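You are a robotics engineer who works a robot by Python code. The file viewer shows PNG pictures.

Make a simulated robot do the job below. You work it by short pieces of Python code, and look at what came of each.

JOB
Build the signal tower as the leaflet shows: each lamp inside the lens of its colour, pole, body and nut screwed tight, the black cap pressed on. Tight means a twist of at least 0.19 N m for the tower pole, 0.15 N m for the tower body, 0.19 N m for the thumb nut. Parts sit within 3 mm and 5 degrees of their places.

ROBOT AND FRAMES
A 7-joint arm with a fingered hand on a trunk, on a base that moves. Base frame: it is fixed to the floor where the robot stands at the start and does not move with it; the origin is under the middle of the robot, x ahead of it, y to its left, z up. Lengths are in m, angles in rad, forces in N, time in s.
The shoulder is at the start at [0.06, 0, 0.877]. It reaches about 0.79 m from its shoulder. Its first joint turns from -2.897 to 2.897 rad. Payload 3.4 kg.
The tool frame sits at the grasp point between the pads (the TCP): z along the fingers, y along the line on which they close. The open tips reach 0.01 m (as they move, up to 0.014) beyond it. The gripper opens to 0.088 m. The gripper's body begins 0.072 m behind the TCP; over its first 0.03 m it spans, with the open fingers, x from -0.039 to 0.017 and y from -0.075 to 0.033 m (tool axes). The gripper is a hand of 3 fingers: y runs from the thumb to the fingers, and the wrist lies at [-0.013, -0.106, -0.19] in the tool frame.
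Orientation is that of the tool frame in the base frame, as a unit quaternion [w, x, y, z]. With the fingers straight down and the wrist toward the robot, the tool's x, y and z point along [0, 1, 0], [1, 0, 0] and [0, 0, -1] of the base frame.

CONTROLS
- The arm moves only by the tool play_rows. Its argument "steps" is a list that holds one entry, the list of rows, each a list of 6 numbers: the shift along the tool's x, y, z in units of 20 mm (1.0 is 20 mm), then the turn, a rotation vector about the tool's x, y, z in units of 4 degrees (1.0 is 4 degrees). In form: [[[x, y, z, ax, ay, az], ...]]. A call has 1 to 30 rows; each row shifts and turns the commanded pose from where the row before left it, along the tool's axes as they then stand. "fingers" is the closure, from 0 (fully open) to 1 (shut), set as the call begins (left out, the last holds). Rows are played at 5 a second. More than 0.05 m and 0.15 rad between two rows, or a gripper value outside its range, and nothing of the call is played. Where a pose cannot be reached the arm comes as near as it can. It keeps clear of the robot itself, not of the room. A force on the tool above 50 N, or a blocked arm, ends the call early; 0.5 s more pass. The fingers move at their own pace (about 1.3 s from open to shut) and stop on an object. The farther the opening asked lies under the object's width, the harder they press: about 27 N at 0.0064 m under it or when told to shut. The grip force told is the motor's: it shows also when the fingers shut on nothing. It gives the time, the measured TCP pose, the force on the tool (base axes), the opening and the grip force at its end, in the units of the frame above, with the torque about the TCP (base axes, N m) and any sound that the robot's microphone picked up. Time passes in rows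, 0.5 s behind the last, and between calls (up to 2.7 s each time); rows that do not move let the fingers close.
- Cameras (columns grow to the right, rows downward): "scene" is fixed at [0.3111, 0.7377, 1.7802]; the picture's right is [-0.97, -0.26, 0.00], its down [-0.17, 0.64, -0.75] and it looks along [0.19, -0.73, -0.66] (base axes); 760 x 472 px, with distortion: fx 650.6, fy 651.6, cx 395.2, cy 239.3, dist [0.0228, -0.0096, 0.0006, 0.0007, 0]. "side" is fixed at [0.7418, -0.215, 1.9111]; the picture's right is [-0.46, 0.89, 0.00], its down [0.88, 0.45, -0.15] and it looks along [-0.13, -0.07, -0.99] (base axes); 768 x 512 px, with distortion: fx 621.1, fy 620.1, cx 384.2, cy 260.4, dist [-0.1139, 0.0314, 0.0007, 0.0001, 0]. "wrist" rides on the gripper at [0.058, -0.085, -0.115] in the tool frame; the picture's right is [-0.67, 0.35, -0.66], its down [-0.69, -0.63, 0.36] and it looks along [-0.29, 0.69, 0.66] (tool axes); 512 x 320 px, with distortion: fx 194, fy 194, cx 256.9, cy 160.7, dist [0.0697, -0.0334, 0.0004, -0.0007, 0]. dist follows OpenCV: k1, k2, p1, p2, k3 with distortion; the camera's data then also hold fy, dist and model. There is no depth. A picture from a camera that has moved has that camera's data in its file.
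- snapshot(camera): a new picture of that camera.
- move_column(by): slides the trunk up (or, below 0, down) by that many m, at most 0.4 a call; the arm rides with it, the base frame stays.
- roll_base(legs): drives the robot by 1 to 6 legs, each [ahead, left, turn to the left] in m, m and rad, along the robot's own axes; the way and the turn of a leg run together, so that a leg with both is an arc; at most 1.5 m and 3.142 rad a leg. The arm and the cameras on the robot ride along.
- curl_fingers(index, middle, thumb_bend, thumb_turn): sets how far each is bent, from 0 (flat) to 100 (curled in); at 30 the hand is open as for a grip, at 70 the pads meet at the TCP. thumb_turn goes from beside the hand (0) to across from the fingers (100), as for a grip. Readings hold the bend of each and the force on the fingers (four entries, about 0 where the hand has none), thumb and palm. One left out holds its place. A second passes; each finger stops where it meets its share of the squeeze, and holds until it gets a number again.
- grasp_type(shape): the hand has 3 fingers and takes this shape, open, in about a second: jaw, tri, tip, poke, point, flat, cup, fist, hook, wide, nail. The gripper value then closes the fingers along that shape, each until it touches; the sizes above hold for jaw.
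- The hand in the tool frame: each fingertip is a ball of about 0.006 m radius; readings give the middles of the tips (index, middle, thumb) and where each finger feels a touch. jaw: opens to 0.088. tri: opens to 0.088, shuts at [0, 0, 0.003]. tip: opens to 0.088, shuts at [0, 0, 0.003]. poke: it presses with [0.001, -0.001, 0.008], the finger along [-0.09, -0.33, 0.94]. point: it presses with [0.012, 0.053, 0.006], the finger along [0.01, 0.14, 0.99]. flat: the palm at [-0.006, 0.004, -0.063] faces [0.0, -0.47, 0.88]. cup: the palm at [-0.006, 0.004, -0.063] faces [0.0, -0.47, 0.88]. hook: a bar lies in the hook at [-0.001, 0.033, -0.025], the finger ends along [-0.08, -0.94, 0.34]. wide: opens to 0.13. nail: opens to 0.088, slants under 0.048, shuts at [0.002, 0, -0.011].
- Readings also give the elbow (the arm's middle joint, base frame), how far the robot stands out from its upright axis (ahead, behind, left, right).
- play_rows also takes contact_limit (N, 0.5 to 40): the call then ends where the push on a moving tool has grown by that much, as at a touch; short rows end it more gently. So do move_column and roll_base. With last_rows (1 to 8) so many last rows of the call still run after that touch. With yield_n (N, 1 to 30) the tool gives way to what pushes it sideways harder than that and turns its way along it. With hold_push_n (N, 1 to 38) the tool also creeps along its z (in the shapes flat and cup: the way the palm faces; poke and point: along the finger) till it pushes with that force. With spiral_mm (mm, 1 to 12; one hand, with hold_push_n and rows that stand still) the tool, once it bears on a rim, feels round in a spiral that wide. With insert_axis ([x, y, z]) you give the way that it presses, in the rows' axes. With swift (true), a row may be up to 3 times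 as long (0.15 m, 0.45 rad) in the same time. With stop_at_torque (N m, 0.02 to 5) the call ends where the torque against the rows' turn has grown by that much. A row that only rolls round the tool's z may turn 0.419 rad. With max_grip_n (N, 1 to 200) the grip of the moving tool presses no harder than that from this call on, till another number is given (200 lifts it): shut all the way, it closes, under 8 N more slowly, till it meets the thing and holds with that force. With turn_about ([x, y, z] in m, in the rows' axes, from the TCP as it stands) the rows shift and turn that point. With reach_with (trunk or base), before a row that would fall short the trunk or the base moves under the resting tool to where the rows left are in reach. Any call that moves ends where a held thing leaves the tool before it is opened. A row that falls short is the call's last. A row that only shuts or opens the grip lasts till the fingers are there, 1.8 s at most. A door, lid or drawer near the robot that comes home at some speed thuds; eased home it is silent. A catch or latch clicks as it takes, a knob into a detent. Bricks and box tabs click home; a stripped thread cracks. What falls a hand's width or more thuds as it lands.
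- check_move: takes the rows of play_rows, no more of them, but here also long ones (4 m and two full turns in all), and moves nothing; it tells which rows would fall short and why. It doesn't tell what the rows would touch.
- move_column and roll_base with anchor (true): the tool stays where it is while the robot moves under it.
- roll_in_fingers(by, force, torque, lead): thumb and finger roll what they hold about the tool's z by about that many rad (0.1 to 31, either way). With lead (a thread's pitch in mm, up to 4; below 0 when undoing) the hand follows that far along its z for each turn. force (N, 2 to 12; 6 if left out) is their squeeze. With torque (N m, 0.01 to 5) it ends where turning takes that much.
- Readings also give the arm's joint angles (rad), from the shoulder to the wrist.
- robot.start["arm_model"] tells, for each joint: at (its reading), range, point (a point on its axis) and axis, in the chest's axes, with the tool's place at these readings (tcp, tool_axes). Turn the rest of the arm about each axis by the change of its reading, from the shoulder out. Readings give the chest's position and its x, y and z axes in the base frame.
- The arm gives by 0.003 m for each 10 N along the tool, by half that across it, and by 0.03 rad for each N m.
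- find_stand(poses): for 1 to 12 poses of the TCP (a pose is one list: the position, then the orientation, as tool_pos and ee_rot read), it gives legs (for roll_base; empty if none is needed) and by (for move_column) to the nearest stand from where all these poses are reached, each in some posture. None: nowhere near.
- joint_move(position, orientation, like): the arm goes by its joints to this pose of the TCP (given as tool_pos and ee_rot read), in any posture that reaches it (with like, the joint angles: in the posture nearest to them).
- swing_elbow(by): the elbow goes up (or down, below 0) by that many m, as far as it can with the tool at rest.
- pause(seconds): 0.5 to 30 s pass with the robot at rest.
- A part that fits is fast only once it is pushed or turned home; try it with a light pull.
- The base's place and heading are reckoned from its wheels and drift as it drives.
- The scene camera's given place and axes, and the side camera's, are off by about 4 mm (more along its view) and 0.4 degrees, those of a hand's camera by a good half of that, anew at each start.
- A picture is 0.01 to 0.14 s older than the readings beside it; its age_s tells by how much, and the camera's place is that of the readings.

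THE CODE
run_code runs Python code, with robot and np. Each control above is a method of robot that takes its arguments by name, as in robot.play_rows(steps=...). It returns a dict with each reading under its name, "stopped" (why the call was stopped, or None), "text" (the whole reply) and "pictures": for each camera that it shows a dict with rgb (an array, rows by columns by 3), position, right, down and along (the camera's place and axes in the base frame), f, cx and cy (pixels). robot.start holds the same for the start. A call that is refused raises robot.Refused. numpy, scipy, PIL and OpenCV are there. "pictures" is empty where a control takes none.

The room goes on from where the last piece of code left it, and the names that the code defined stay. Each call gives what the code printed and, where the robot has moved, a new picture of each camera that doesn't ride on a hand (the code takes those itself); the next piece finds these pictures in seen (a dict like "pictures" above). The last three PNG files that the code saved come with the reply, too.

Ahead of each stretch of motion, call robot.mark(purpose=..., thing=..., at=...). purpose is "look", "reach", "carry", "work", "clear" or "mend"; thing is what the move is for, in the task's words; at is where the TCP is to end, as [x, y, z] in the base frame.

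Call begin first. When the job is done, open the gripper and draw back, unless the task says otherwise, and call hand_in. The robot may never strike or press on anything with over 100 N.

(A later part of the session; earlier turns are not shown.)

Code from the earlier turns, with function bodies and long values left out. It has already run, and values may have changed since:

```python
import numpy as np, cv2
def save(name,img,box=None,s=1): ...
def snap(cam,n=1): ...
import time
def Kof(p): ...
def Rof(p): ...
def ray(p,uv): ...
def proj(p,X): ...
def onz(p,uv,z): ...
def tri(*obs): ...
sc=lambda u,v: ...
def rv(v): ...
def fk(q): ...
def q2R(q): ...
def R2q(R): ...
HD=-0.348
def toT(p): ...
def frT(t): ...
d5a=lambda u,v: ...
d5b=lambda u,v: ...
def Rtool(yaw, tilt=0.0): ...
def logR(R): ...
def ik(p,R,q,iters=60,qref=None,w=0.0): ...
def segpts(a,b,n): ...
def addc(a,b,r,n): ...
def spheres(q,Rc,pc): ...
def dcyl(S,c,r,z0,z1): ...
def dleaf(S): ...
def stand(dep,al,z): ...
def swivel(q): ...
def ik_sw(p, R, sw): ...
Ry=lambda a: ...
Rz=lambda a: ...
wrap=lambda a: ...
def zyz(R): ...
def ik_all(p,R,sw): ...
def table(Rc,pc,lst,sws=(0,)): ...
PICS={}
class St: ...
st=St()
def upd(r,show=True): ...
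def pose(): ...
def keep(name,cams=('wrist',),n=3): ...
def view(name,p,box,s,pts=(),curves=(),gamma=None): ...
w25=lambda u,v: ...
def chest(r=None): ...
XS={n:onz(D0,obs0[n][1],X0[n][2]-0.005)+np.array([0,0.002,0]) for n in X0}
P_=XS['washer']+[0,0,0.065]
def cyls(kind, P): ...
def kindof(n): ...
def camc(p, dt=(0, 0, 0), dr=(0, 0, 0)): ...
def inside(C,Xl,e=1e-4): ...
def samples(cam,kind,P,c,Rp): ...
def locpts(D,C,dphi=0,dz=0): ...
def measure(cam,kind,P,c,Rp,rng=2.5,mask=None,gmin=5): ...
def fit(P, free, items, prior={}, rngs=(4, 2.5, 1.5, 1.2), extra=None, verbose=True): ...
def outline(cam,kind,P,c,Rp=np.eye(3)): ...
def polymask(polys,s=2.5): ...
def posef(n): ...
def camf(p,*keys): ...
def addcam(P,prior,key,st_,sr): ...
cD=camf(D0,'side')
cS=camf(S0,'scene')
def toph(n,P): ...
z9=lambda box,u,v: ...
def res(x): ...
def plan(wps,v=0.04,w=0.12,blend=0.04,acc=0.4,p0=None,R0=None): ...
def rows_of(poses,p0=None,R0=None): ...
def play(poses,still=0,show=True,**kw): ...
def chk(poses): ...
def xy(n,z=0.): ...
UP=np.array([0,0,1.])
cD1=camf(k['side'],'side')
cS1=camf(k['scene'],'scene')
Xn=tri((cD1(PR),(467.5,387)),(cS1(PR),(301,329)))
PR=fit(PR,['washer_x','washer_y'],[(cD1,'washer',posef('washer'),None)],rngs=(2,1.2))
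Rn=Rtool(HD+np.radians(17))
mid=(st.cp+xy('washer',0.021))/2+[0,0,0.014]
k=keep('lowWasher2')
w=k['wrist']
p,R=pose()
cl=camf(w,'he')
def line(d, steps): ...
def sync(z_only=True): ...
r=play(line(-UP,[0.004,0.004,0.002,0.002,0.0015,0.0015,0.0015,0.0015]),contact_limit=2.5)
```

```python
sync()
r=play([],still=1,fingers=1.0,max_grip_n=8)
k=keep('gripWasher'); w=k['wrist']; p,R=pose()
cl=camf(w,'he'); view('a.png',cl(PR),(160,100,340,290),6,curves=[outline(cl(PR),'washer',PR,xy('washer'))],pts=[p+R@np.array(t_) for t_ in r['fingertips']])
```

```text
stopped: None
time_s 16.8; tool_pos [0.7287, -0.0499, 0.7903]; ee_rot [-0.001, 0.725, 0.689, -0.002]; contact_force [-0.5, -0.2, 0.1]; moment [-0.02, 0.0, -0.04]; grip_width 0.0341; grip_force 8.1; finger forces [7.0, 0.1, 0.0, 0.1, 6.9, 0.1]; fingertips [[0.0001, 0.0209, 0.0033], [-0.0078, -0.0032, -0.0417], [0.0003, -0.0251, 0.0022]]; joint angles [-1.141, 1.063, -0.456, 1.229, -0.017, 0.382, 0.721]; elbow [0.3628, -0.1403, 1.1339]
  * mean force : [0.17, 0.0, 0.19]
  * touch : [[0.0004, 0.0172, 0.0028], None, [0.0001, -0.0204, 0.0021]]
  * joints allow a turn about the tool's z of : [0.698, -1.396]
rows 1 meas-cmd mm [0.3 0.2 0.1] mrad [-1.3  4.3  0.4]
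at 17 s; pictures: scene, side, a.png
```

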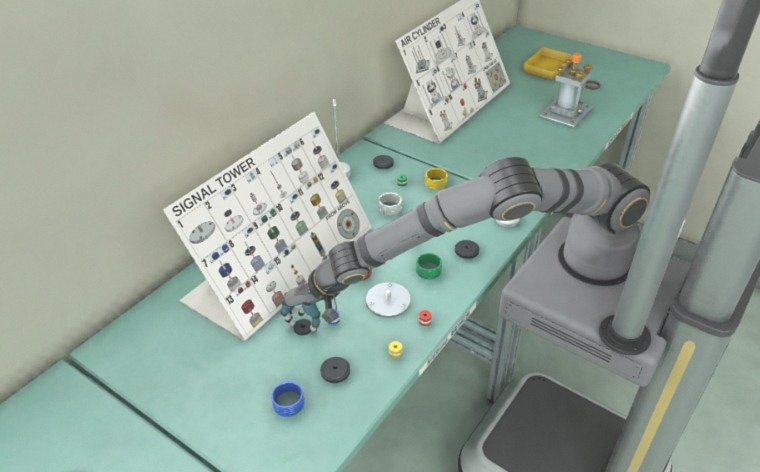

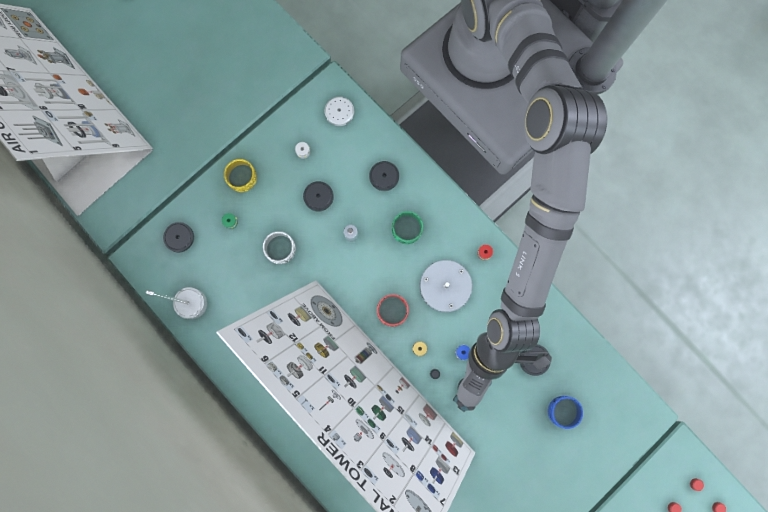

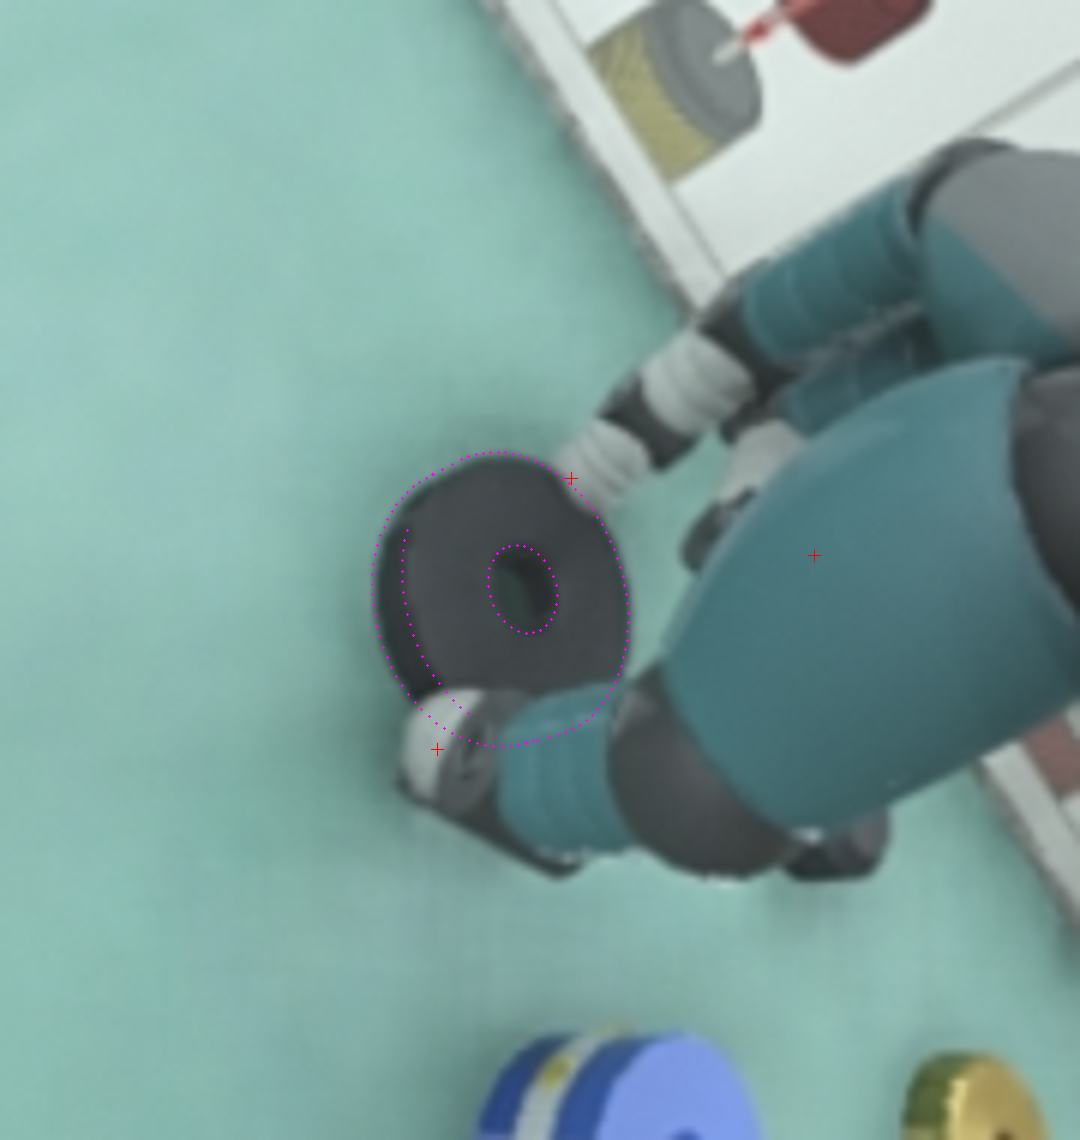

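```python
PR['zt']=0.7812
off=np.array([0.0003,-0.0016,0])
tg=xy('stud',0.060)-st.cR@off
robot.mark(purpose='carry',thing='black washer',at=[float(v) for v in xy('stud',0.017)])
r=play(plan([(np.r_[st.cp[:2],0.846],None),(tg,None)],v=0.03,blend=0.03))
k=keep('overStud'); w=k['wrist']; p,R=pose()
cl=camf(w,'he'); view('a.png',cl(PR),(120,110,320,310),6,curves=[outline(cl(PR),'washer',PR,p+R@(off+[0,0,0.009])),outline(cl(PR),'stud',PR,xy('stud'))],pts=[p+R@np.array(t_) for t_ in r['fingertips']])
```

```text
stopped: None
time_s 19.4; tool_pos [0.5868, -0.1666, 0.8409]; ee_rot [0.0, 0.725, 0.689, -0.001]; contact_force [0.1, 1.3, -0.8]; moment [-0.03, 0.03, -0.03]; grip_width 0.033; grip_force 8.3; finger forces [7.3, 0.0, 0.1, 0.1, 7.3, 0.1]; fingertips [[0.0001, 0.0209, 0.0033], [-0.007, -0.0018, -0.0481], [-0.0002, -0.0239, 0.0022]]; joint angles [-1.47, 0.464, -0.761, 2.194, -0.148, 0.031, 0.696]; elbow [0.2656, -0.1911, 1.2546]
  * touch : [[-0.0002, 0.0169, 0.0031], None, [0.0003, -0.0203, 0.0023]]
  * joints allow a turn about the tool's z of : [3.142, -0.175]
rows 10 meas-cmd mm [ 2.3  1.2 -0.3] mrad [-1.4  1.4  0.4]
at 19 s; pictures: scene, side, a.png
```

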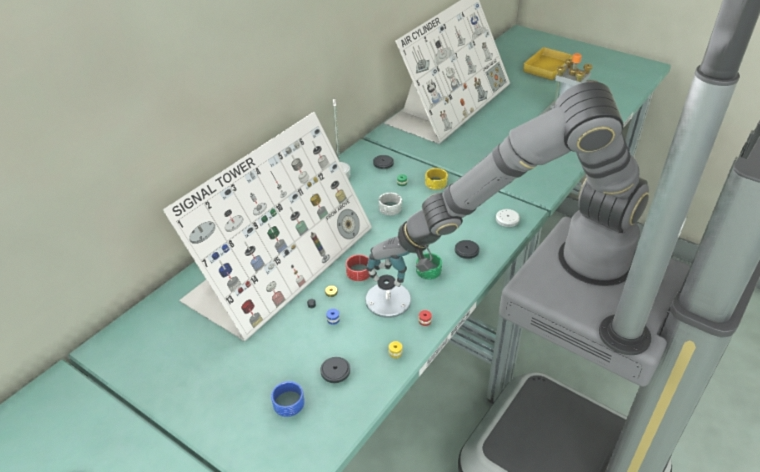

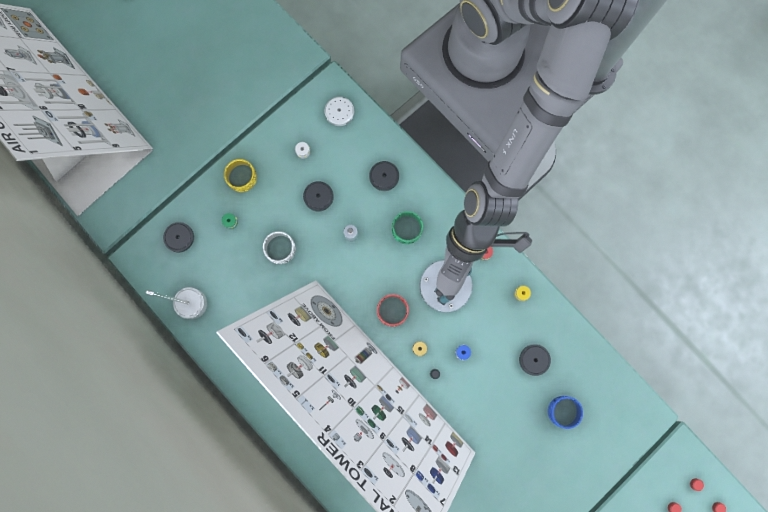

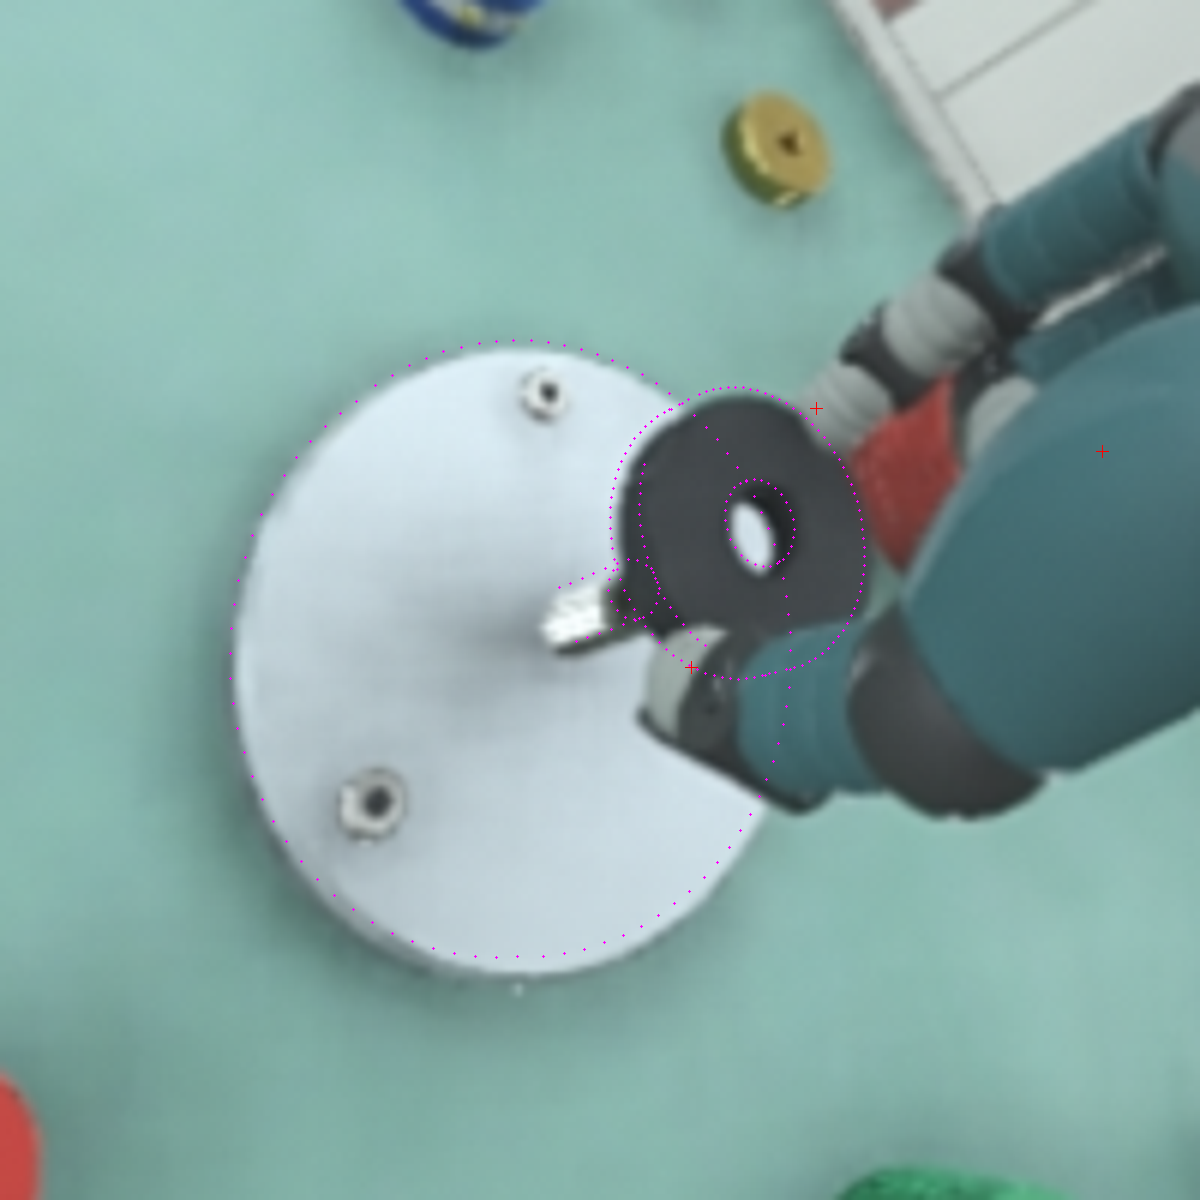

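```python
def poly6(box,pts,s=6): return [((box[0]+u/s)*2.5,(box[1]+v/s)*2.5) for u,v in pts]
BODY=[(700,345),(810,303),(930,335),(1100,445),(1170,395),(1280,360),(1280,800),(1005,800),(1000,700),(860,535),(725,600),(690,615),(650,570),(675,490),(690,430)]
def capsule_mask(cam,segs):
    m=np.zeros((320,512),np.uint8)
    for a,b,ra,rb in segs:
        for t_ in np.linspace(0,1,12):
            X=a+(b-a)*t_; d=(X-cam['position'])@cam['along']
            if d<0.02: continue
            uv=proj(cam,X)[0]; cv2.circle(m,(int(round(uv[0])),int(round(uv[1]))),int(round((ra+(rb-ra)*t_)*cam['f']/d*1.05+1.5)),1,-1)
    return m>0
MB=polymask([BODY])
def handmask(cam,r):
    p=np.array(r['tool_pos']); R=q2R(r['ee_rot']); ft=np.array(r['fingertips']); T=lambda x:p+R@np.array(x)
    i,t_=ft[0],ft[2]
    return MB|capsule_mask(cam,[(T(i),T(i+[0,0.008,-0.018]),0.0065,0.008),(T(i+[0,0.008,-0.018]),T([0.005,0.03,-0.07]),0.008,0.009),
            (T(t_),T(t_+[0,-0.008,-0.016]),0.0075,0.0095),(T(t_+[0,-0.008,-0.016]),T([0.001,-0.035,-0.045]),0.0095,0.011)])
def solidmask(cam,kind,P,c,Rp=np.eye(3),grow=2):
    m=np.zeros((320,512),np.uint8); ph=np.linspace(0,2*np.pi,40)
    for ri,ro,z0,z1 in cyls(kind,P):
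        X=np.vstack([np.c_[ro*np.cos(ph),ro*np.sin(ph),np.full(40,z)] for z in (z0,z1)])@Rp.T+c
        X=X[(X-cam['position'])@cam['along']>0.02]
        if len(X)>2: cv2.fillConvexPoly(m,cv2.convexHull(np.clip(proj(cam,X),-2000,2000).round().astype(np.int32)),1)
    return cv2.dilate(m,np.ones((2*grow+1,2*grow+1),np.uint8))>0
def heldf(Q): return np.array([Q['h_x'],Q['h_y'],Q['h_z']]),rv(np.array([Q['h_a'],Q['h_b'],0]))
k=PICS['overStud']; w=k['wrist']; p,R=pose(); hm=handmask(cl(PR),k['r'])
Q=dict(PR); c0=p+R@(off+[0,0,0.009]); Q.update(h_x=c0[0],h_y=c0[1],h_z=c0[2],h_a=0,h_b=0)
Q=fit(Q,['h_x','h_y','h_z','h_a','h_b'],[(cl,'washer',heldf,hm)],{'h_z':0.001,'h_a':0.03,'h_b':0.03})
print('held',heldf(Q)[0],Q['h_a'],Q['h_b'],'in tool',R.T@(heldf(Q)[0]-p),fit.sd)
wm=solidmask(cl(Q),'washer',Q,*heldf(Q))
Q=fit(Q,['stud_x','stud_y','zt'],[(cl,'stud',posef('stud'),hm|wm)],{'zt':0.001}); print(Q['stud_x'],Q['stud_y'],Q['zt'],fit.sd)
print('need shift mm',(np.array([Q['stud_x'],Q['stud_y']])-heldf(Q)[0][:2])*1e3)
print('cam in cmd tool frame',st.cR.T@(w['position']-st.cp),' in measured',R.T@(w['position']-p))
ww=dict(cl(Q)); ww['rgb']=(ww['rgb']*np.where(hm,0.7,1)[...,None]).astype(np.uint8)
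view('a.png',ww,(120,110,320,310),6,curves=[outline(cl(Q),'washer',Q,*heldf(Q)),outline(cl(Q),'stud',Q,posef('stud')(Q)[0])])
save('b.png',w['rgb'],None,2.5)
```

```text
n [84] med px [0.17]
held [ 0.5851 -0.1678  0.8318] -0.007775200608506394 -0.011069443928629531 in tool [-0.0013 -0.0016  0.0091] {'h_x': np.float64(0.0006866403966301575), 'h_y': np.float64(0.00038750071252837787), 'h_z': np.float64(0.0008409611689741877), 'h_a': np.float64(0.02035400078599436), 'h_b': np.float64(0.02066006127677463)}
n [76] med px [0.19]
0.5816000288869776 -0.1689431978476528 0.7816911198849233 {'stud_x': np.float64(0.00016470880409643365), 'stud_y': np.float64(0.00016759618786027904), 'zt': np.float64(0.00040396194696919825)}
need shift mm [-3.5033 -1.1515]
cam in cmd tool frame [ 0.0593 -0.0848 -0.1153]  in measured [ 0.0578 -0.0871 -0.1156]
at 19 s; pictures: a.png, b.png
```

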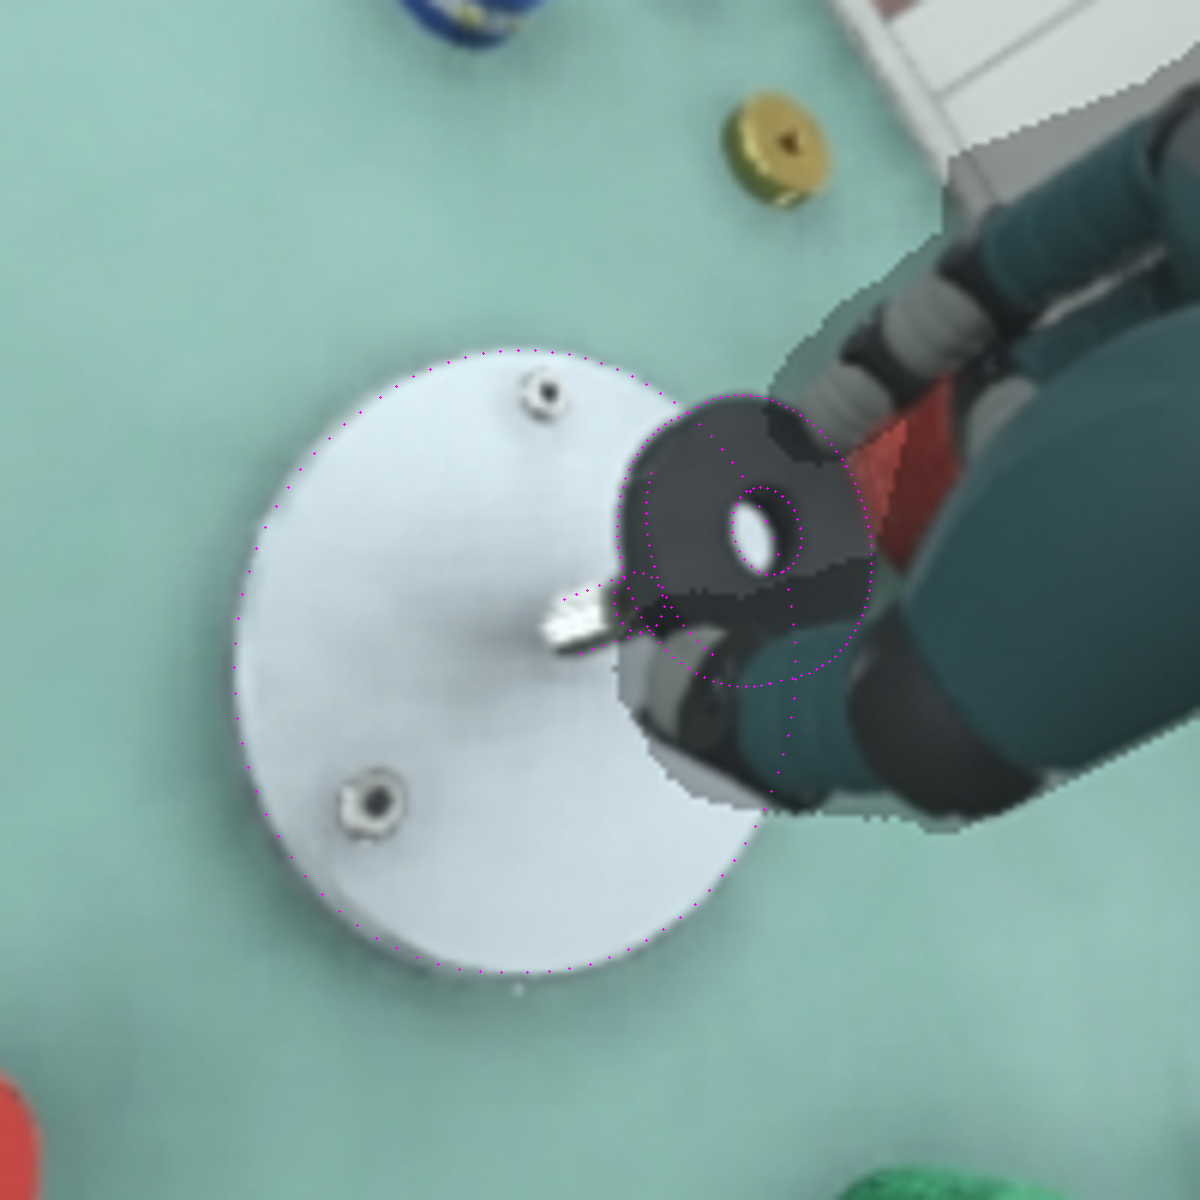

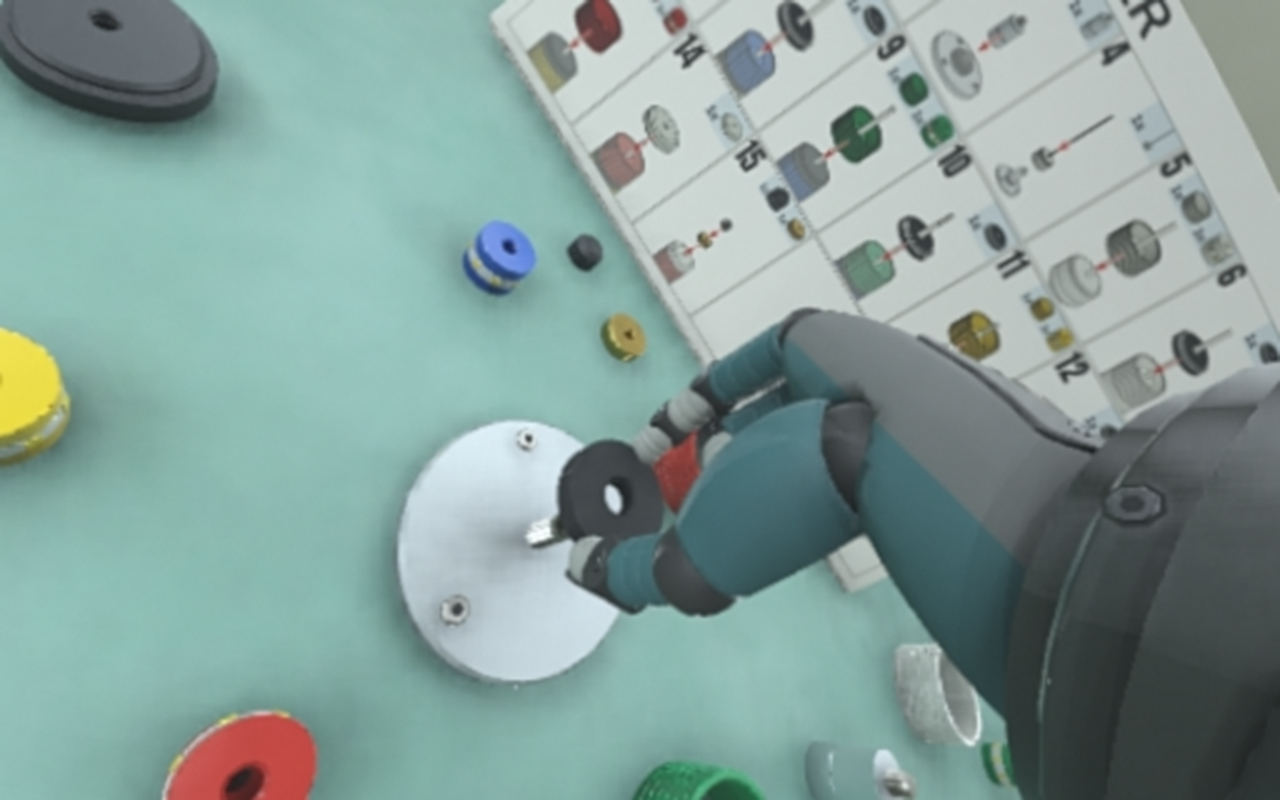

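```python
class Tr(dict):
    def __init__(s,*a): super().__init__(*a); s.used=set()
    def __getitem__(s,k): s.used.add(k); return super().__getitem__(k)
    def get(s,k,d=None): s.used.add(k); return super().get(k,d)
KD={'washer':('wa',),'disc':('di',),'cover':('co','di'),'lamp':('la',),'lens':('le',),'nut':('nu',),'cap':('ca',),'stud':('ba','st'),'pole':('po','ps'),'rod':('bo','ro')}
def fit(P,free,items,prior={},rngs=(4,2.5,1.5,1.2),extra=None,verbose=True):
    P=dict(P); P0=dict(P); ix={k_:i for i,k_ in enumerate(free)}; nf=len(free)
    def prres(Q):
        a=[(Q[k_]-(v[0] if isinstance(v,tuple) else P0[k_]))/(v[1] if isinstance(v,tuple) else v) for k_,v in prior.items()]
        return np.r_[a,extra(Q) if extra else []]
    def one(Q,it,m):
        cf,kind,pf,mask=it; c,Rp=pf(Q)
        return ((proj(cf(Q),locpts(m['D'],np.array(cyls(kind,Q)))@Rp.T+c)-m['uv'])*m['nr']).sum(1)
    for rng in rngs:
        M=[measure(cf(P),kind,P,*pf(P),rng,mask) for cf,kind,pf,mask in items]; fs=0.15*rng+0.15
        for it_ in range(3):
            Hh=np.zeros((nf,nf)); g=np.zeros(nf); E=[]
            for it,m in zip(items,M):
                if m is None: E.append(np.zeros(0)); continue
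                T=Tr(P); e=one(T,it,m); E.append(e); ks=[k_ for k_ in T.used if k_ in ix]
                if not ks: continue
                if it_==0:
                    J=[]
                    for k_ in ks:
                        old=P[k_]; P[k_]=old+1e-5; J.append((one(P,it,m)-e)/1e-5); P[k_]=old
                    m['J']=np.array(J).T; m['ii']=[ix[k_] for k_ in ks]
                wt=(m['w']/0.7)**2/(1+(e/fs)**2); J=m['J']; ii=m['ii']
                Hh[np.ix_(ii,ii)]+=J.T@(J*wt[:,None]); g[ii]+=J.T@(wt*e)
            e=prres(P)
            if len(e):
                if it_==0:
                    Jp=np.zeros((len(e),nf))
                    for k_ in free:
                        old=P[k_]; P[k_]=old+1e-6; Jp[:,ix[k_]]=(prres(P)-e)/1e-6; P[k_]=old
                Hh+=Jp.T@Jp; g+=Jp.T@e
            Hh+=np.eye(nf)*1e2; dx=-np.linalg.solve(Hh,g)
            for k_ in free: P[k_]=float(P[k_]+dx[ix[k_]])
    fit.sd={k_:round(float(v)*1e3,2) for k_,v in zip(free,np.sqrt(np.diag(np.linalg.inv(Hh))))}; fit.M=M; fit.E=E
    if verbose: print('n',[len(e) for e in E],'med px',[round(float(np.median(np.abs(e))),2) if len(e) else None for e in E])
    return P
def keep(name,cams=('wrist',),n=3):
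    PICS[name]={'r':{k:v for k,v in st.r.items() if k!='pictures'},'cp':st.cp.copy(),'cR':st.cR.copy()}
    for c in cams: PICS[name][c]=snap(c,n)
    return PICS[name]
for n_,cp_,yw in [('preWasher',P_,30),('lowWasher',np.array([0.7043,-0.0046,0.8028]),30),('lowWasher2',np.array([0.7284,-0.0501,0.8048]),17),('gripWasher',np.array([0.7284,-0.0501,0.7902]),17),('overStud',st.cp,17)]:
    PICS[n_]['cp']=cp_.copy(); PICS[n_]['cR']=Rtool(HD+np.radians(yw))
# nominal mount as the robot believes it
ms=[];Rs=[]
for n_ in PICS:
    kk=PICS[n_]; R_=q2R(kk['r']['ee_rot']); ms.append(R_.T@(kk['wrist']['position']-kk['r']['tool_pos'])); Rs.append(Rof(kk['wrist'])@R_)
MP=np.array([0.0583,-0.0852,-0.1152]); u,s,vt=np.linalg.svd(np.mean(Rs,0)); MR=u@vt; print(np.mean(ms,0),MR)
def atpose(w,p,R):
    q=dict(w); q['position']=p+R@MP; q['right'],q['down'],q['along']=MR@R.T; return q
def implied(w): R=Rof(w).T@MR; return w['position']-R@MP,R
def wcam(name):
    kk=PICS[name]; w=kk['wrist']
    def f(Q):
        p,R=toolof(name,Q); return camc(atpose(w,p,R),[Q['he_t%d'%i] for i in range(3)],[Q['he_r%d'%i] for i in range(3)])
    return f
def toolof(name,Q):
    kk=PICS[name]
    if 'p0' not in kk:
        a,Ra=implied(kk['wrist']); b,Rb=np.array(kk['r']['tool_pos']),q2R(kk['r']['ee_rot']); kk['p0']=(a+b)/2; kk['R0']=rv(logR(Ra@Rb.T)/2)@Rb
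    return kk['p0']+[Q.get(name+'_t%d'%i,0) for i in range(3)], rv(np.array([Q.get(name+'_r%d'%i,0) for i in range(3)]))@kk['R0']
VIEWS={'standA':['disc4','lampB','nut','cap','stud','lensR','lensW','lampG','disc1','pole','lensY'],'preWasher':['disc4','lensB','lampB','cap','nut'],
       'lowWasher':['disc4','lensB','lampB','cap','nut'],'lowWasher2':['disc4','lensB','lampB','nut','washer'],'gripWasher':['disc4','lensB','lampB','nut','washer'],'overStud':['disc4','lampB','cap','nut','stud','lampR','lampY','lensW','pole']}
XM={'overStud':wm}
def BA(P,extra=None,rngs=(3,2,1.2),more=(),moreprior={},skipdims=('bo','ro')):
    P=dict(P); pr={}; addcam(P,pr,'he',0.002,0.003); addcam(P,pr,'side',0.008,0.008); addcam(P,pr,'scene',0.008,0.008)
    items=[(c,kindof(n),posef(n),None) for c in (cS,cD) for n in XS if n not in ('rod','washer')]
    for v,ns in VIEWS.items():
        addcam(P,pr,v,0.0007,0.002); cf=wcam(v); m=handmask(cf(P),PICS[v]['r'])
        if v in XM: m=m|XM[v]
        items+=[(cf,kindof(n),posef(n),m) for n in ns]
    items+=list(more)
    dims=[k_ for k_ in P if len(k_)==4 and k_[2]=='_' and k_[:2] not in skipdims and k_!='di_s']
    pr.update({k_:0.001 for k_ in dims}); pr['zt']=(0.7812,0.0006); pr.update(moreprior)
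    pr.update({n+s:0.005 for n in XS for s in ('_x','_y')})
    return fit(P,list(pr),items,pr,rngs=rngs,extra=extra)
def ex(Q):
    p,R=toolof('gripWasher',Q); c=R.T@(posef('washer')(Q)[0]-p); return [(c[0]-0.0002)/0.0007,(c[1]+0.0016)/0.0005]
t=time.time(); P2=BA(PR,ex); print(time.time()-t)
mm=lambda P,ks:{k_:round(P[k_]*1e3,1) for k_ in ks}
print(mm(P2,[k_ for k_ in P2 if k_.startswith('he_') or (len(k_)==4 and k_[2]=='_')]+['zt','stud_x','stud_y','pole_x','pole_y'])); print({k_:v for k_,v in fit.sd.items() if k_.startswith('he')})
for v in VIEWS:
    kk=PICS[v]; p,R=toolof(v,P2); a,Ra=implied(kk['wrist'])
    print(v,'meas',np.round((kk['r']['tool_pos']-p)*1e3,1),'cam',np.round((a-p)*1e3,1),'cmd',np.round((kk.get('cp',p)-p)*1e3,1),'| mrad meas',np.round(logR(q2R(kk['r']['ee_rot'])@R.T)*1e3,1),'cam',np.round(logR(Ra@R.T)*1e3,1),'cmd',np.round(logR(kk.get('cR',R)@R.T)*1e3,1))
```

```text
[ 0.0581 -0.0856 -0.1152] [[-0.6702  0.3488 -0.6551]
 [-0.6852 -0.6298  0.3657]
 [-0.285   0.694   0.6612]]
n [54, 46, 47, 62, 59, 62, 54, 55, 37, 51, 72, 107, 23, 54, 128, 121, 136, 141, 147, 71, 45, 46, 67, 74, 73, 39, 42, 41, 40, 74, 101, 20, 39, 147, 159, 133, 145, 147, 51, 35, 31, 14, 67, 84, 50, 31, 40, 36, 63, 99, 263, 60, 40, 22, 102, 259, 73, 45, 22, 32, 23, 103, 75, 115, 30, 18, 98, 79, 89, 70, 82, 38, 62, 73, 45, 33, 101, 41] med px [0.13, 0.13, 0.13, 0.1, 0.12, 0.09, 0.15, 0.19, 0.16, 0.1, 0.1, 0.22, 0.06, 0.26, 0.35, 0.26, 0.2, 0.2, 0.16, 0.12, 0.24, 0.13, 0.24, 0.09, 0.08, 0.21, 0.11, 0.36, 0.18, 0.08, 0.14, 0.09, 0.27, 0.12, 0.15, 0.19, 0.26, 0.17, 0.1, 0.16, 0.32, 0.13, 0.15, 0.13, 0.28, 0.28, 0.14, 0.3, 0.32, 0.1, 0.25, 0.15, 0.14, 0.16, 0.11, 0.25, 0.19, 0.17, 0.16, 0.15, 0.21, 0.24, 0.16, 0.15, 0.13, 0.52, 0.28, 0.22, 0.22, 0.12, 0.12, 0.12, 0.18, 0.21, 0.29, 0.2,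 0.44, 0.23]
2.2063238620758057
{'wa_r': 18.8, 'wa_h': 7.1, 'wa_i': 5.8, 'di_r': 27.8, 'di_s': 24.0, 'di_0': 2.8, 'di_1': 10.0, 'di_h': 12.4, 'di_i': 3.3, 'la_r': 12.8, 'la_h': 19.3, 'la_i': 3.3, 'le_r': 28.0, 'le_i': 24.9, 'le_h': 26.7, 'nu_r': 12.9, 'nu_h': 7.9, 'nu_i': 3.0, 'ca_r': 8.7, 'ca_h': 9.3, 'ba_r': 46.5, 'ba_h': 7.4, 'st_r': 4.6, 'st_h': 27.1, 'po_r': 12.3, 'po_h': 35.0, 'ps_r': 4.9, 'ps_h': 43.4, 'co_r': 26.9, 'co_h': 13.9, 'bo_r': 28.0, 'bo_h': 22.0, 'bo_s': 24.0, 'bo_t': 25.0, 'ro_r': 3.0, 'ro_h': np.float64(221.9), 'he_t0': -1.9, 'he_r0': 1.5, 'he_t1': 0.8, 'he_r1': 3.2, 'he_t2': -1.5, 'he_r2': 0.2, 'zt': 781.3, 'stud_x': 582.2, 'stud_y': -167.8, 'pole_x': 577.6, 'pole_y': -364.4}
{'he_t0': 0.61, 'he_r0': 1.61, 'he_t1': 0.59, 'he_r1': 1.3, 'he_t2': 0.64, 'he_r2': 1.47}
standA meas [-0.5  0.3  0.3] cam [ 0.4  0.2 -0.7] cmd [0. 0. 0.] | mrad meas [-0.4 -0.7  1.1] cam [ 1.   1.1 -0.3] cmd [0. 0. 0.]
preWasher meas [ 0.1 -0.4 -0.4] cam [ 0.2  0.6 -0.3] cmd [ 0.  -0.1  0.1] | mrad meas [ 0.9 -0.8 -2.5] cam [-0.6  0.9  0.5] cmd [2.2 0.7 1.8]
lowWasher meas [ 0.1  0.6 -0.3] cam [-0.5  0.5  0.6] cmd [ 0.4 -0.  -0.5] | mrad meas [ 0.5  0.4 -2. ] cam [ 0.5  0.1 -0.4] cmd [1.8 1.9 2.2]
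lowWasher2 meas [ 0.8 -0.7  1.1] cam [-0.5 -0.4  0.7] cmd [0.5 0.1 0.8] | mrad meas [0.9 0.  0.8] cam [ 0.7 -2.5 -0.8] cmd [ 2.2 -4.2  0.4]
gripWasher meas [ 0.1  0.1 -0.3] cam [ 0.3 -0.5 -0.3] cmd [-0.2 -0.1 -0.4] | mrad meas [-0.6  2.5  1.1] cam [-0.6  0.4 -0. ] cmd [ 0.7 -1.8  0.7]
overStud meas [ 0.6 -0.  -0.3] cam [-1.4 -0.4  0. ] cmd [-1.7 -1.2  0. ] | mrad meas [0.  0.6 1. ] cam [-0.4  1.6  1.6] cmd [ 1.4 -0.9  0.6]
at 19 s; pictures: none, as the robot has not moved
```

```python
PR=P2
def locate(name,ns,Q=None,xm=None,freeparts=(),sig=0.0008):
    # refine the tool pose of a stored picture against known parts
    Q=dict(Q or PR); pr={}; addcam(Q,pr,name,sig,0.002); cf=wcam(name); m=handmask(cf(Q),PICS[name]['r'])
    if xm is not None: m=m|xm
    for n in freeparts: pr.update({n+'_x':0.005,n+'_y':0.005})
    return fit(Q,list(pr),[(cf,kindof(n),posef(n),m) for n in list(ns)+list(freeparts)],pr)
def fitheld(name,kind,c_t,R_t,Q=None,sz=0.001,sa=0.03,xm=None,rngs=(4,2.5,1.5,1.2)):
    # c_t, R_t: first guess of the part's base centre and axes in the tool frame; returns the same, fitted
    Q=dict(Q or PR); cf=wcam(name); p,R=toolof(name,Q); m=handmask(cf(Q),PICS[name]['r'])
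    if xm is not None: m=m|xm
    c0=p+R@c_t; ax=R@R_t[:,2]; Q.update(h_x=c0[0],h_y=c0[1],h_z=c0[2],h_a=-ax[1],h_b=ax[0])
    Q=fit(Q,['h_x','h_y','h_z','h_a','h_b'],[(cf,kind,heldf,m)],{'h_z':sz,'h_a':sa,'h_b':sa},rngs=rngs)
    c,Rp=heldf(Q); print('held in tool mm',np.round(R.T@(c-p)*1e3,1),'tilt mrad',round(Q['h_a']*1e3),round(Q['h_b']*1e3),fit.sd)
    return R.T@(c-p),R.T@Rp
ht,hR=fitheld('overStud','washer',np.array([0,-0.0016,0.009]),st.cR.T)
tg=xy('stud',PR['st_h']+0.004)-st.cR@ht
r=play(plan([(tg,None)],v=0.008),still=1)
k=keep('overStud2'); cf=wcam('overStud2'); p,R=toolof('overStud2',PR)
ht,hR=fitheld('overStud2','washer',ht,hR); wm2=solidmask(cf(PR),'washer',PR,p+R@ht,R@hR)
Q=locate('overStud2',['stud','lampB','cap','nut','disc4'],xm=wm2); p,R=toolof('overStud2',Q)
print('true-cmd',np.round((p-st.cp)*1e3,1),'need',np.round((xy('stud')-(p+R@ht))*1e3,1))
view('a.png',cf(Q),(140,110,340,310),6,curves=[outline(cf(Q),'washer',Q,p+R@ht,R@hR),outline(cf(Q),'stud',Q,xy('stud'))])
```

```text
n [89] med px [0.18]
held in tool mm [ 0.1 -1.3  9.4] tilt mrad -1 -5 {'h_x': 0.67, 'h_y': 0.38, 'h_z': 0.83, 'h_a': 19.06, 'h_b': 18.88}
stopped: None
time_s 20.8; tool_pos [0.5854, -0.1682, 0.8217]; ee_rot [-0.001, 0.725, 0.689, -0.002]; contact_force [0.4, 1.0, -0.4]; moment [-0.02, -0.04, -0.01]; grip_width 0.033; grip_force 8.1; finger forces [7.4, 0.0, 0.1, 0.0, 7.4, 0.0]; fingertips [[0.0001, 0.0209, 0.0033], [-0.007, -0.0018, -0.0481], [0.0005, -0.0241, 0.0018]]; joint angles [-1.433, 0.524, -0.721, 2.197, -0.133, -0.026, 0.709]; elbow [0.2745, -0.1778, 1.2475]
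  * touch : [[0.0004, 0.0186, 0.0033], None, [0.0015, -0.0194, 0.002]]
  * joints allow a turn about the tool's z of : [3.142, -0.524]
rows 6 meas-cmd mm [ 2.  -0.3 -0.1] mrad [-1.3  4.3  0.4]
n [90] med px [0.12]
held in tool mm [ 0.5 -0.9  9.8] tilt mrad 1 -4 {'h_x': 0.64, 'h_y': 0.36, 'h_z': 0.79, 'h_a': 16.94, 'h_b': 18.32}
n [65, 89, 41, 67, 54] med px [0.19, 0.17, 0.13, 0.19, 0.1]
true-cmd [ 1.3  0.3 -0.4] need [ -1.7  -0.7 -30.4]
at 21 s; pictures: scene, side, a.png
```

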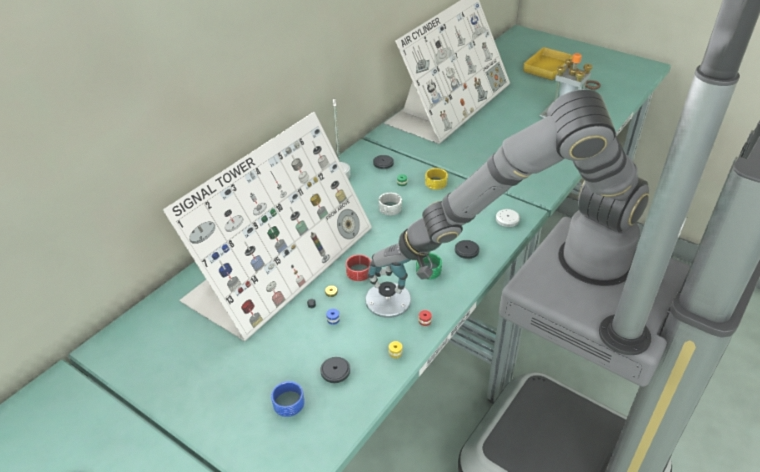

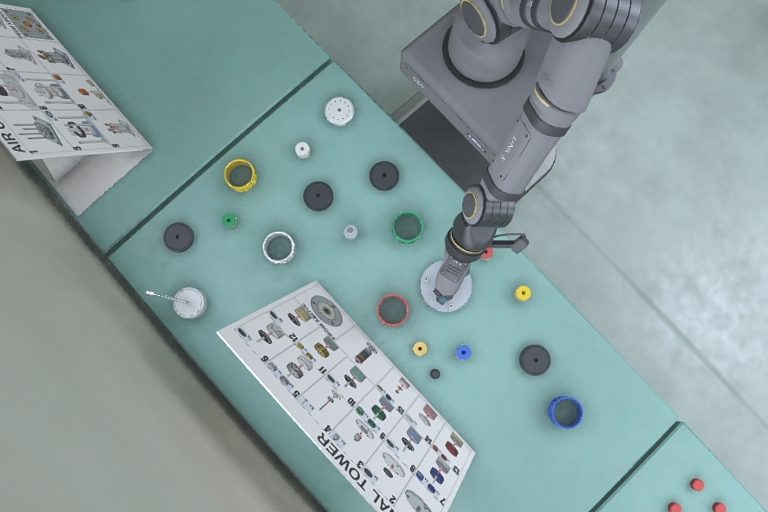

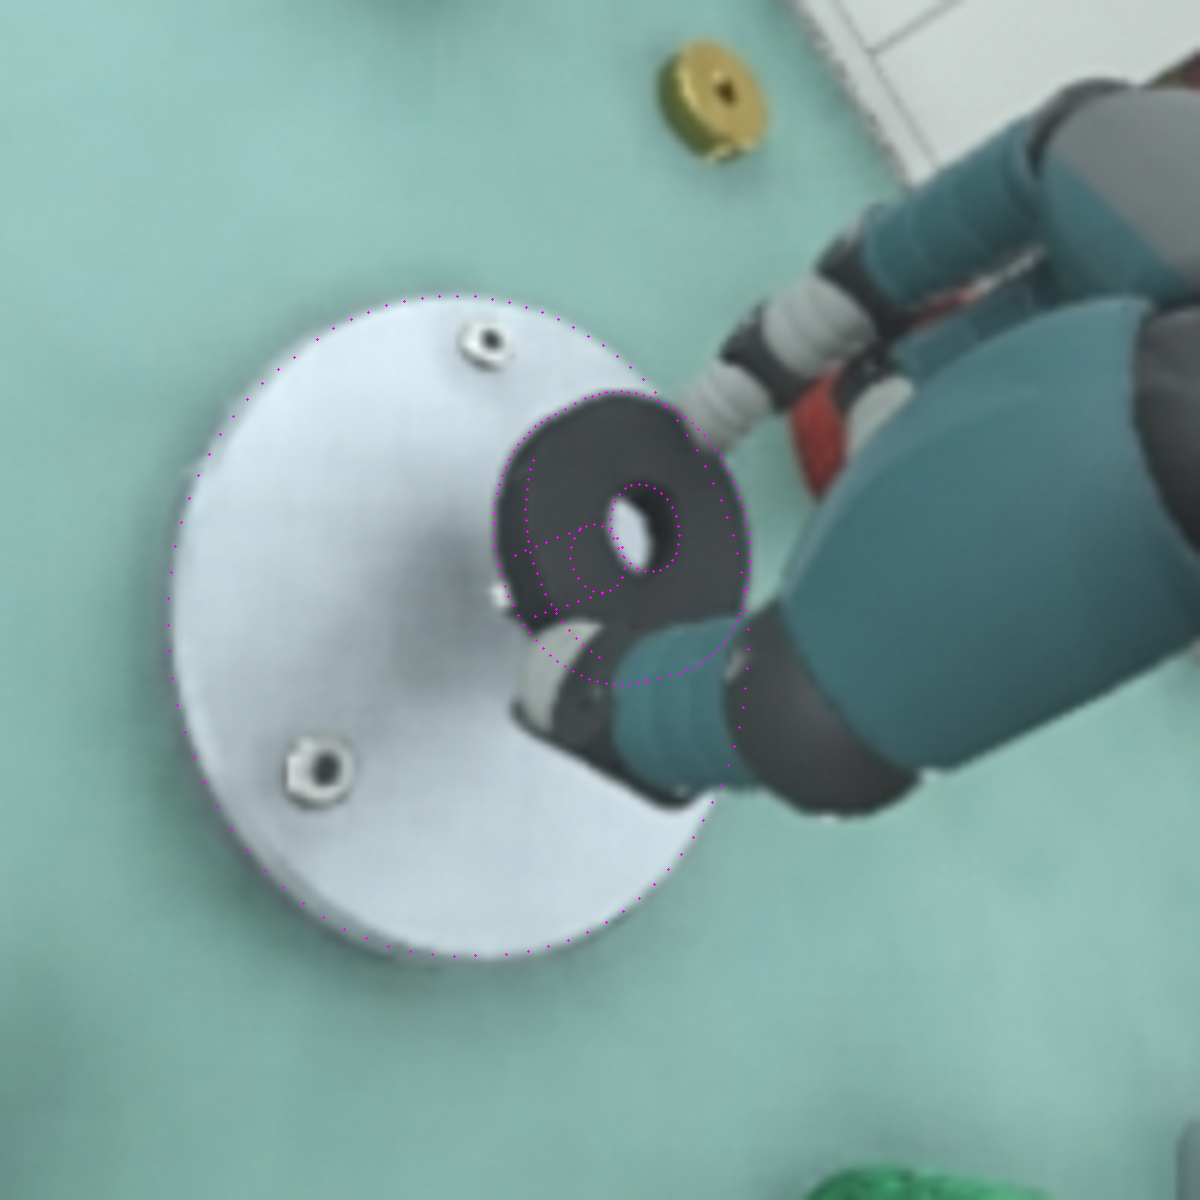

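```python
c0=st.cp+np.array([-0.0015,-0.0006,-0.001])
poses=[(c0-UP*s_,st.cR) for s_ in np.cumsum([0,0.002,0.002,0.003,0.004,0.004,0.004,0.002,0.0015,0.0015])]
r=play(poses,contact_limit=3)
k=keep('washerDown'); save('a.png',k['wrist']['rgb'],(140,110,340,310),5)
```

```text
stopped: stopped in row 10: the force on the tool changed by as much as was asked; the commanded pose now lies on the row's line, as far along as the tool got
time_s 23.7; tool_pos [0.5838, -0.1684, 0.7984]; ee_rot [0.0, 0.725, 0.689, -0.001]; contact_force [0.0, -0.4, 1.8]; moment [-0.04, -0.06, 0.0]; grip_width 0.0328; grip_force 8.1; finger forces [9.7, 0.0, 0.0, 0.1, 7.9, 0.1]; fingertips [[0.0001, 0.0209, 0.0033], [-0.007, -0.0018, -0.0481], [0.0005, -0.0241, 0.0018]]; joint angles [-1.403, 0.6, -0.681, 2.196, -0.11, -0.096, 0.724]; elbow [0.2858, -0.1679, 1.2363]
  * touch : [[0.0011, 0.0186, 0.005], None, [0.0007, -0.0195, 0.0018]]
  * joints allow a turn about the tool's z of : [3.142, -6.283]
  * stopped in row 10 : the force on the tool changed by as much as was asked; the commanded pose now lies on the row's line, as far along as the tool got
rows 10 meas-cmd mm [1.9 0.1 1.6] mrad [-1.4  1.4  0.4]
at 24 s; pictures: scene, side, a.png
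```

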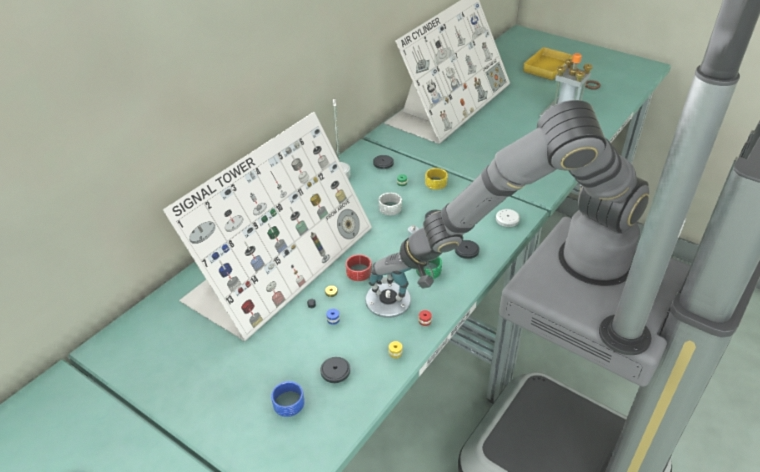

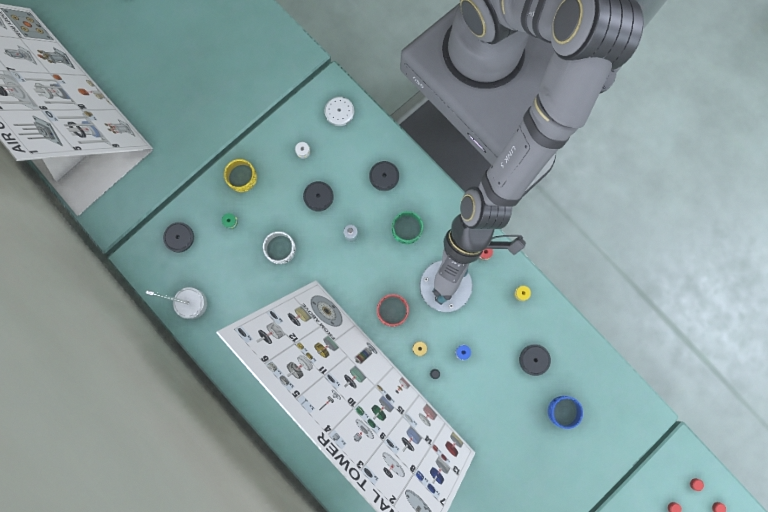

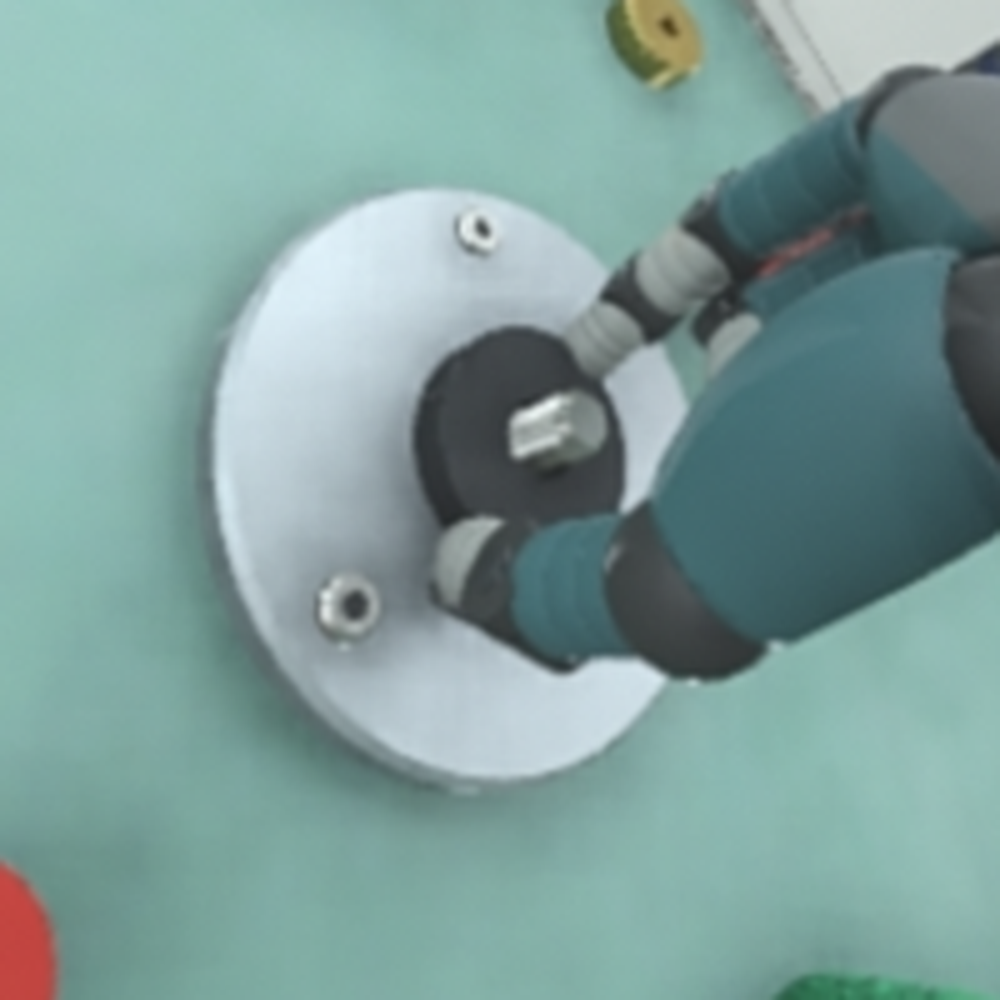

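```python
sync(); PR['ba_h']=0.008
def mark(purpose,thing,at): robot.mark(purpose=purpose,thing=thing,at=[round(float(v),4) for v in at])
def hold(n=1): return [(st.cp.copy(),st.cR.copy())]*n
mark('reach','tower pole',xy('pole',0.02))
Rn=Rtool(HD+np.radians(17))
r=play(hold()+plan([(st.cp+UP*0.055,None),(xy('pole',0.075),Rn),(xy('pole',0.058),Rn)],v=0.035,blend=0.035),fingers=0.45)
k=keep('prePole'); cf=wcam('prePole')
Q=locate('prePole',['lensG','lensR','stud','lensW'],freeparts=['pole']); p,R=toolof('prePole',Q)
print('true-cmd',np.round((p-st.cp)*1e3,1),'pole moved',(posef('pole')(Q)[0]-xy('pole'))*1e3)
view('a.png',cf(Q),(0,0,512,320),3,curves=[outline(cf(Q),kindof(n),Q,posef(n)(Q)[0]) for n in ['pole','lensG','lensR','stud','lensW','disc2']])
```

```text
stopped: None
time_s 27.8; tool_pos [0.5764, -0.3655, 0.8385]; ee_rot [-0.001, 0.725, 0.689, -0.002]; contact_force [0.4, -0.4, 0.2]; moment [0.02, 0.0, 0.01]; grip_width 0.0485; grip_force 0.2; finger forces [0.0, 0.0, 0.0, 0.0, 0.1, 0.0]; fingertips [[-0.0004, 0.03, 0.0035], [-0.0074, -0.003, -0.04], [0.0004, -0.0314, 0.0021]]; joint angles [0.037, 0.286, 0.162, 2.304, -0.766, -0.106, 0.585]; elbow [0.2786, -0.3418, 1.2768]
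  * joints allow a turn about the tool's z of : [0.0, 0.0]
rows 10 meas-cmd mm [-1.2 -1.1 -0.8] mrad [-1.3  4.3  0.4]
n [200, 239, 37, 0, 101] med px [0.36, 0.22, 0.37, None, 0.26]
true-cmd [-0.4  0.2  0.6] pole moved [ 0.0415 -0.6154  0.    ]
at 28 s; pictures: scene, side, a.png
```

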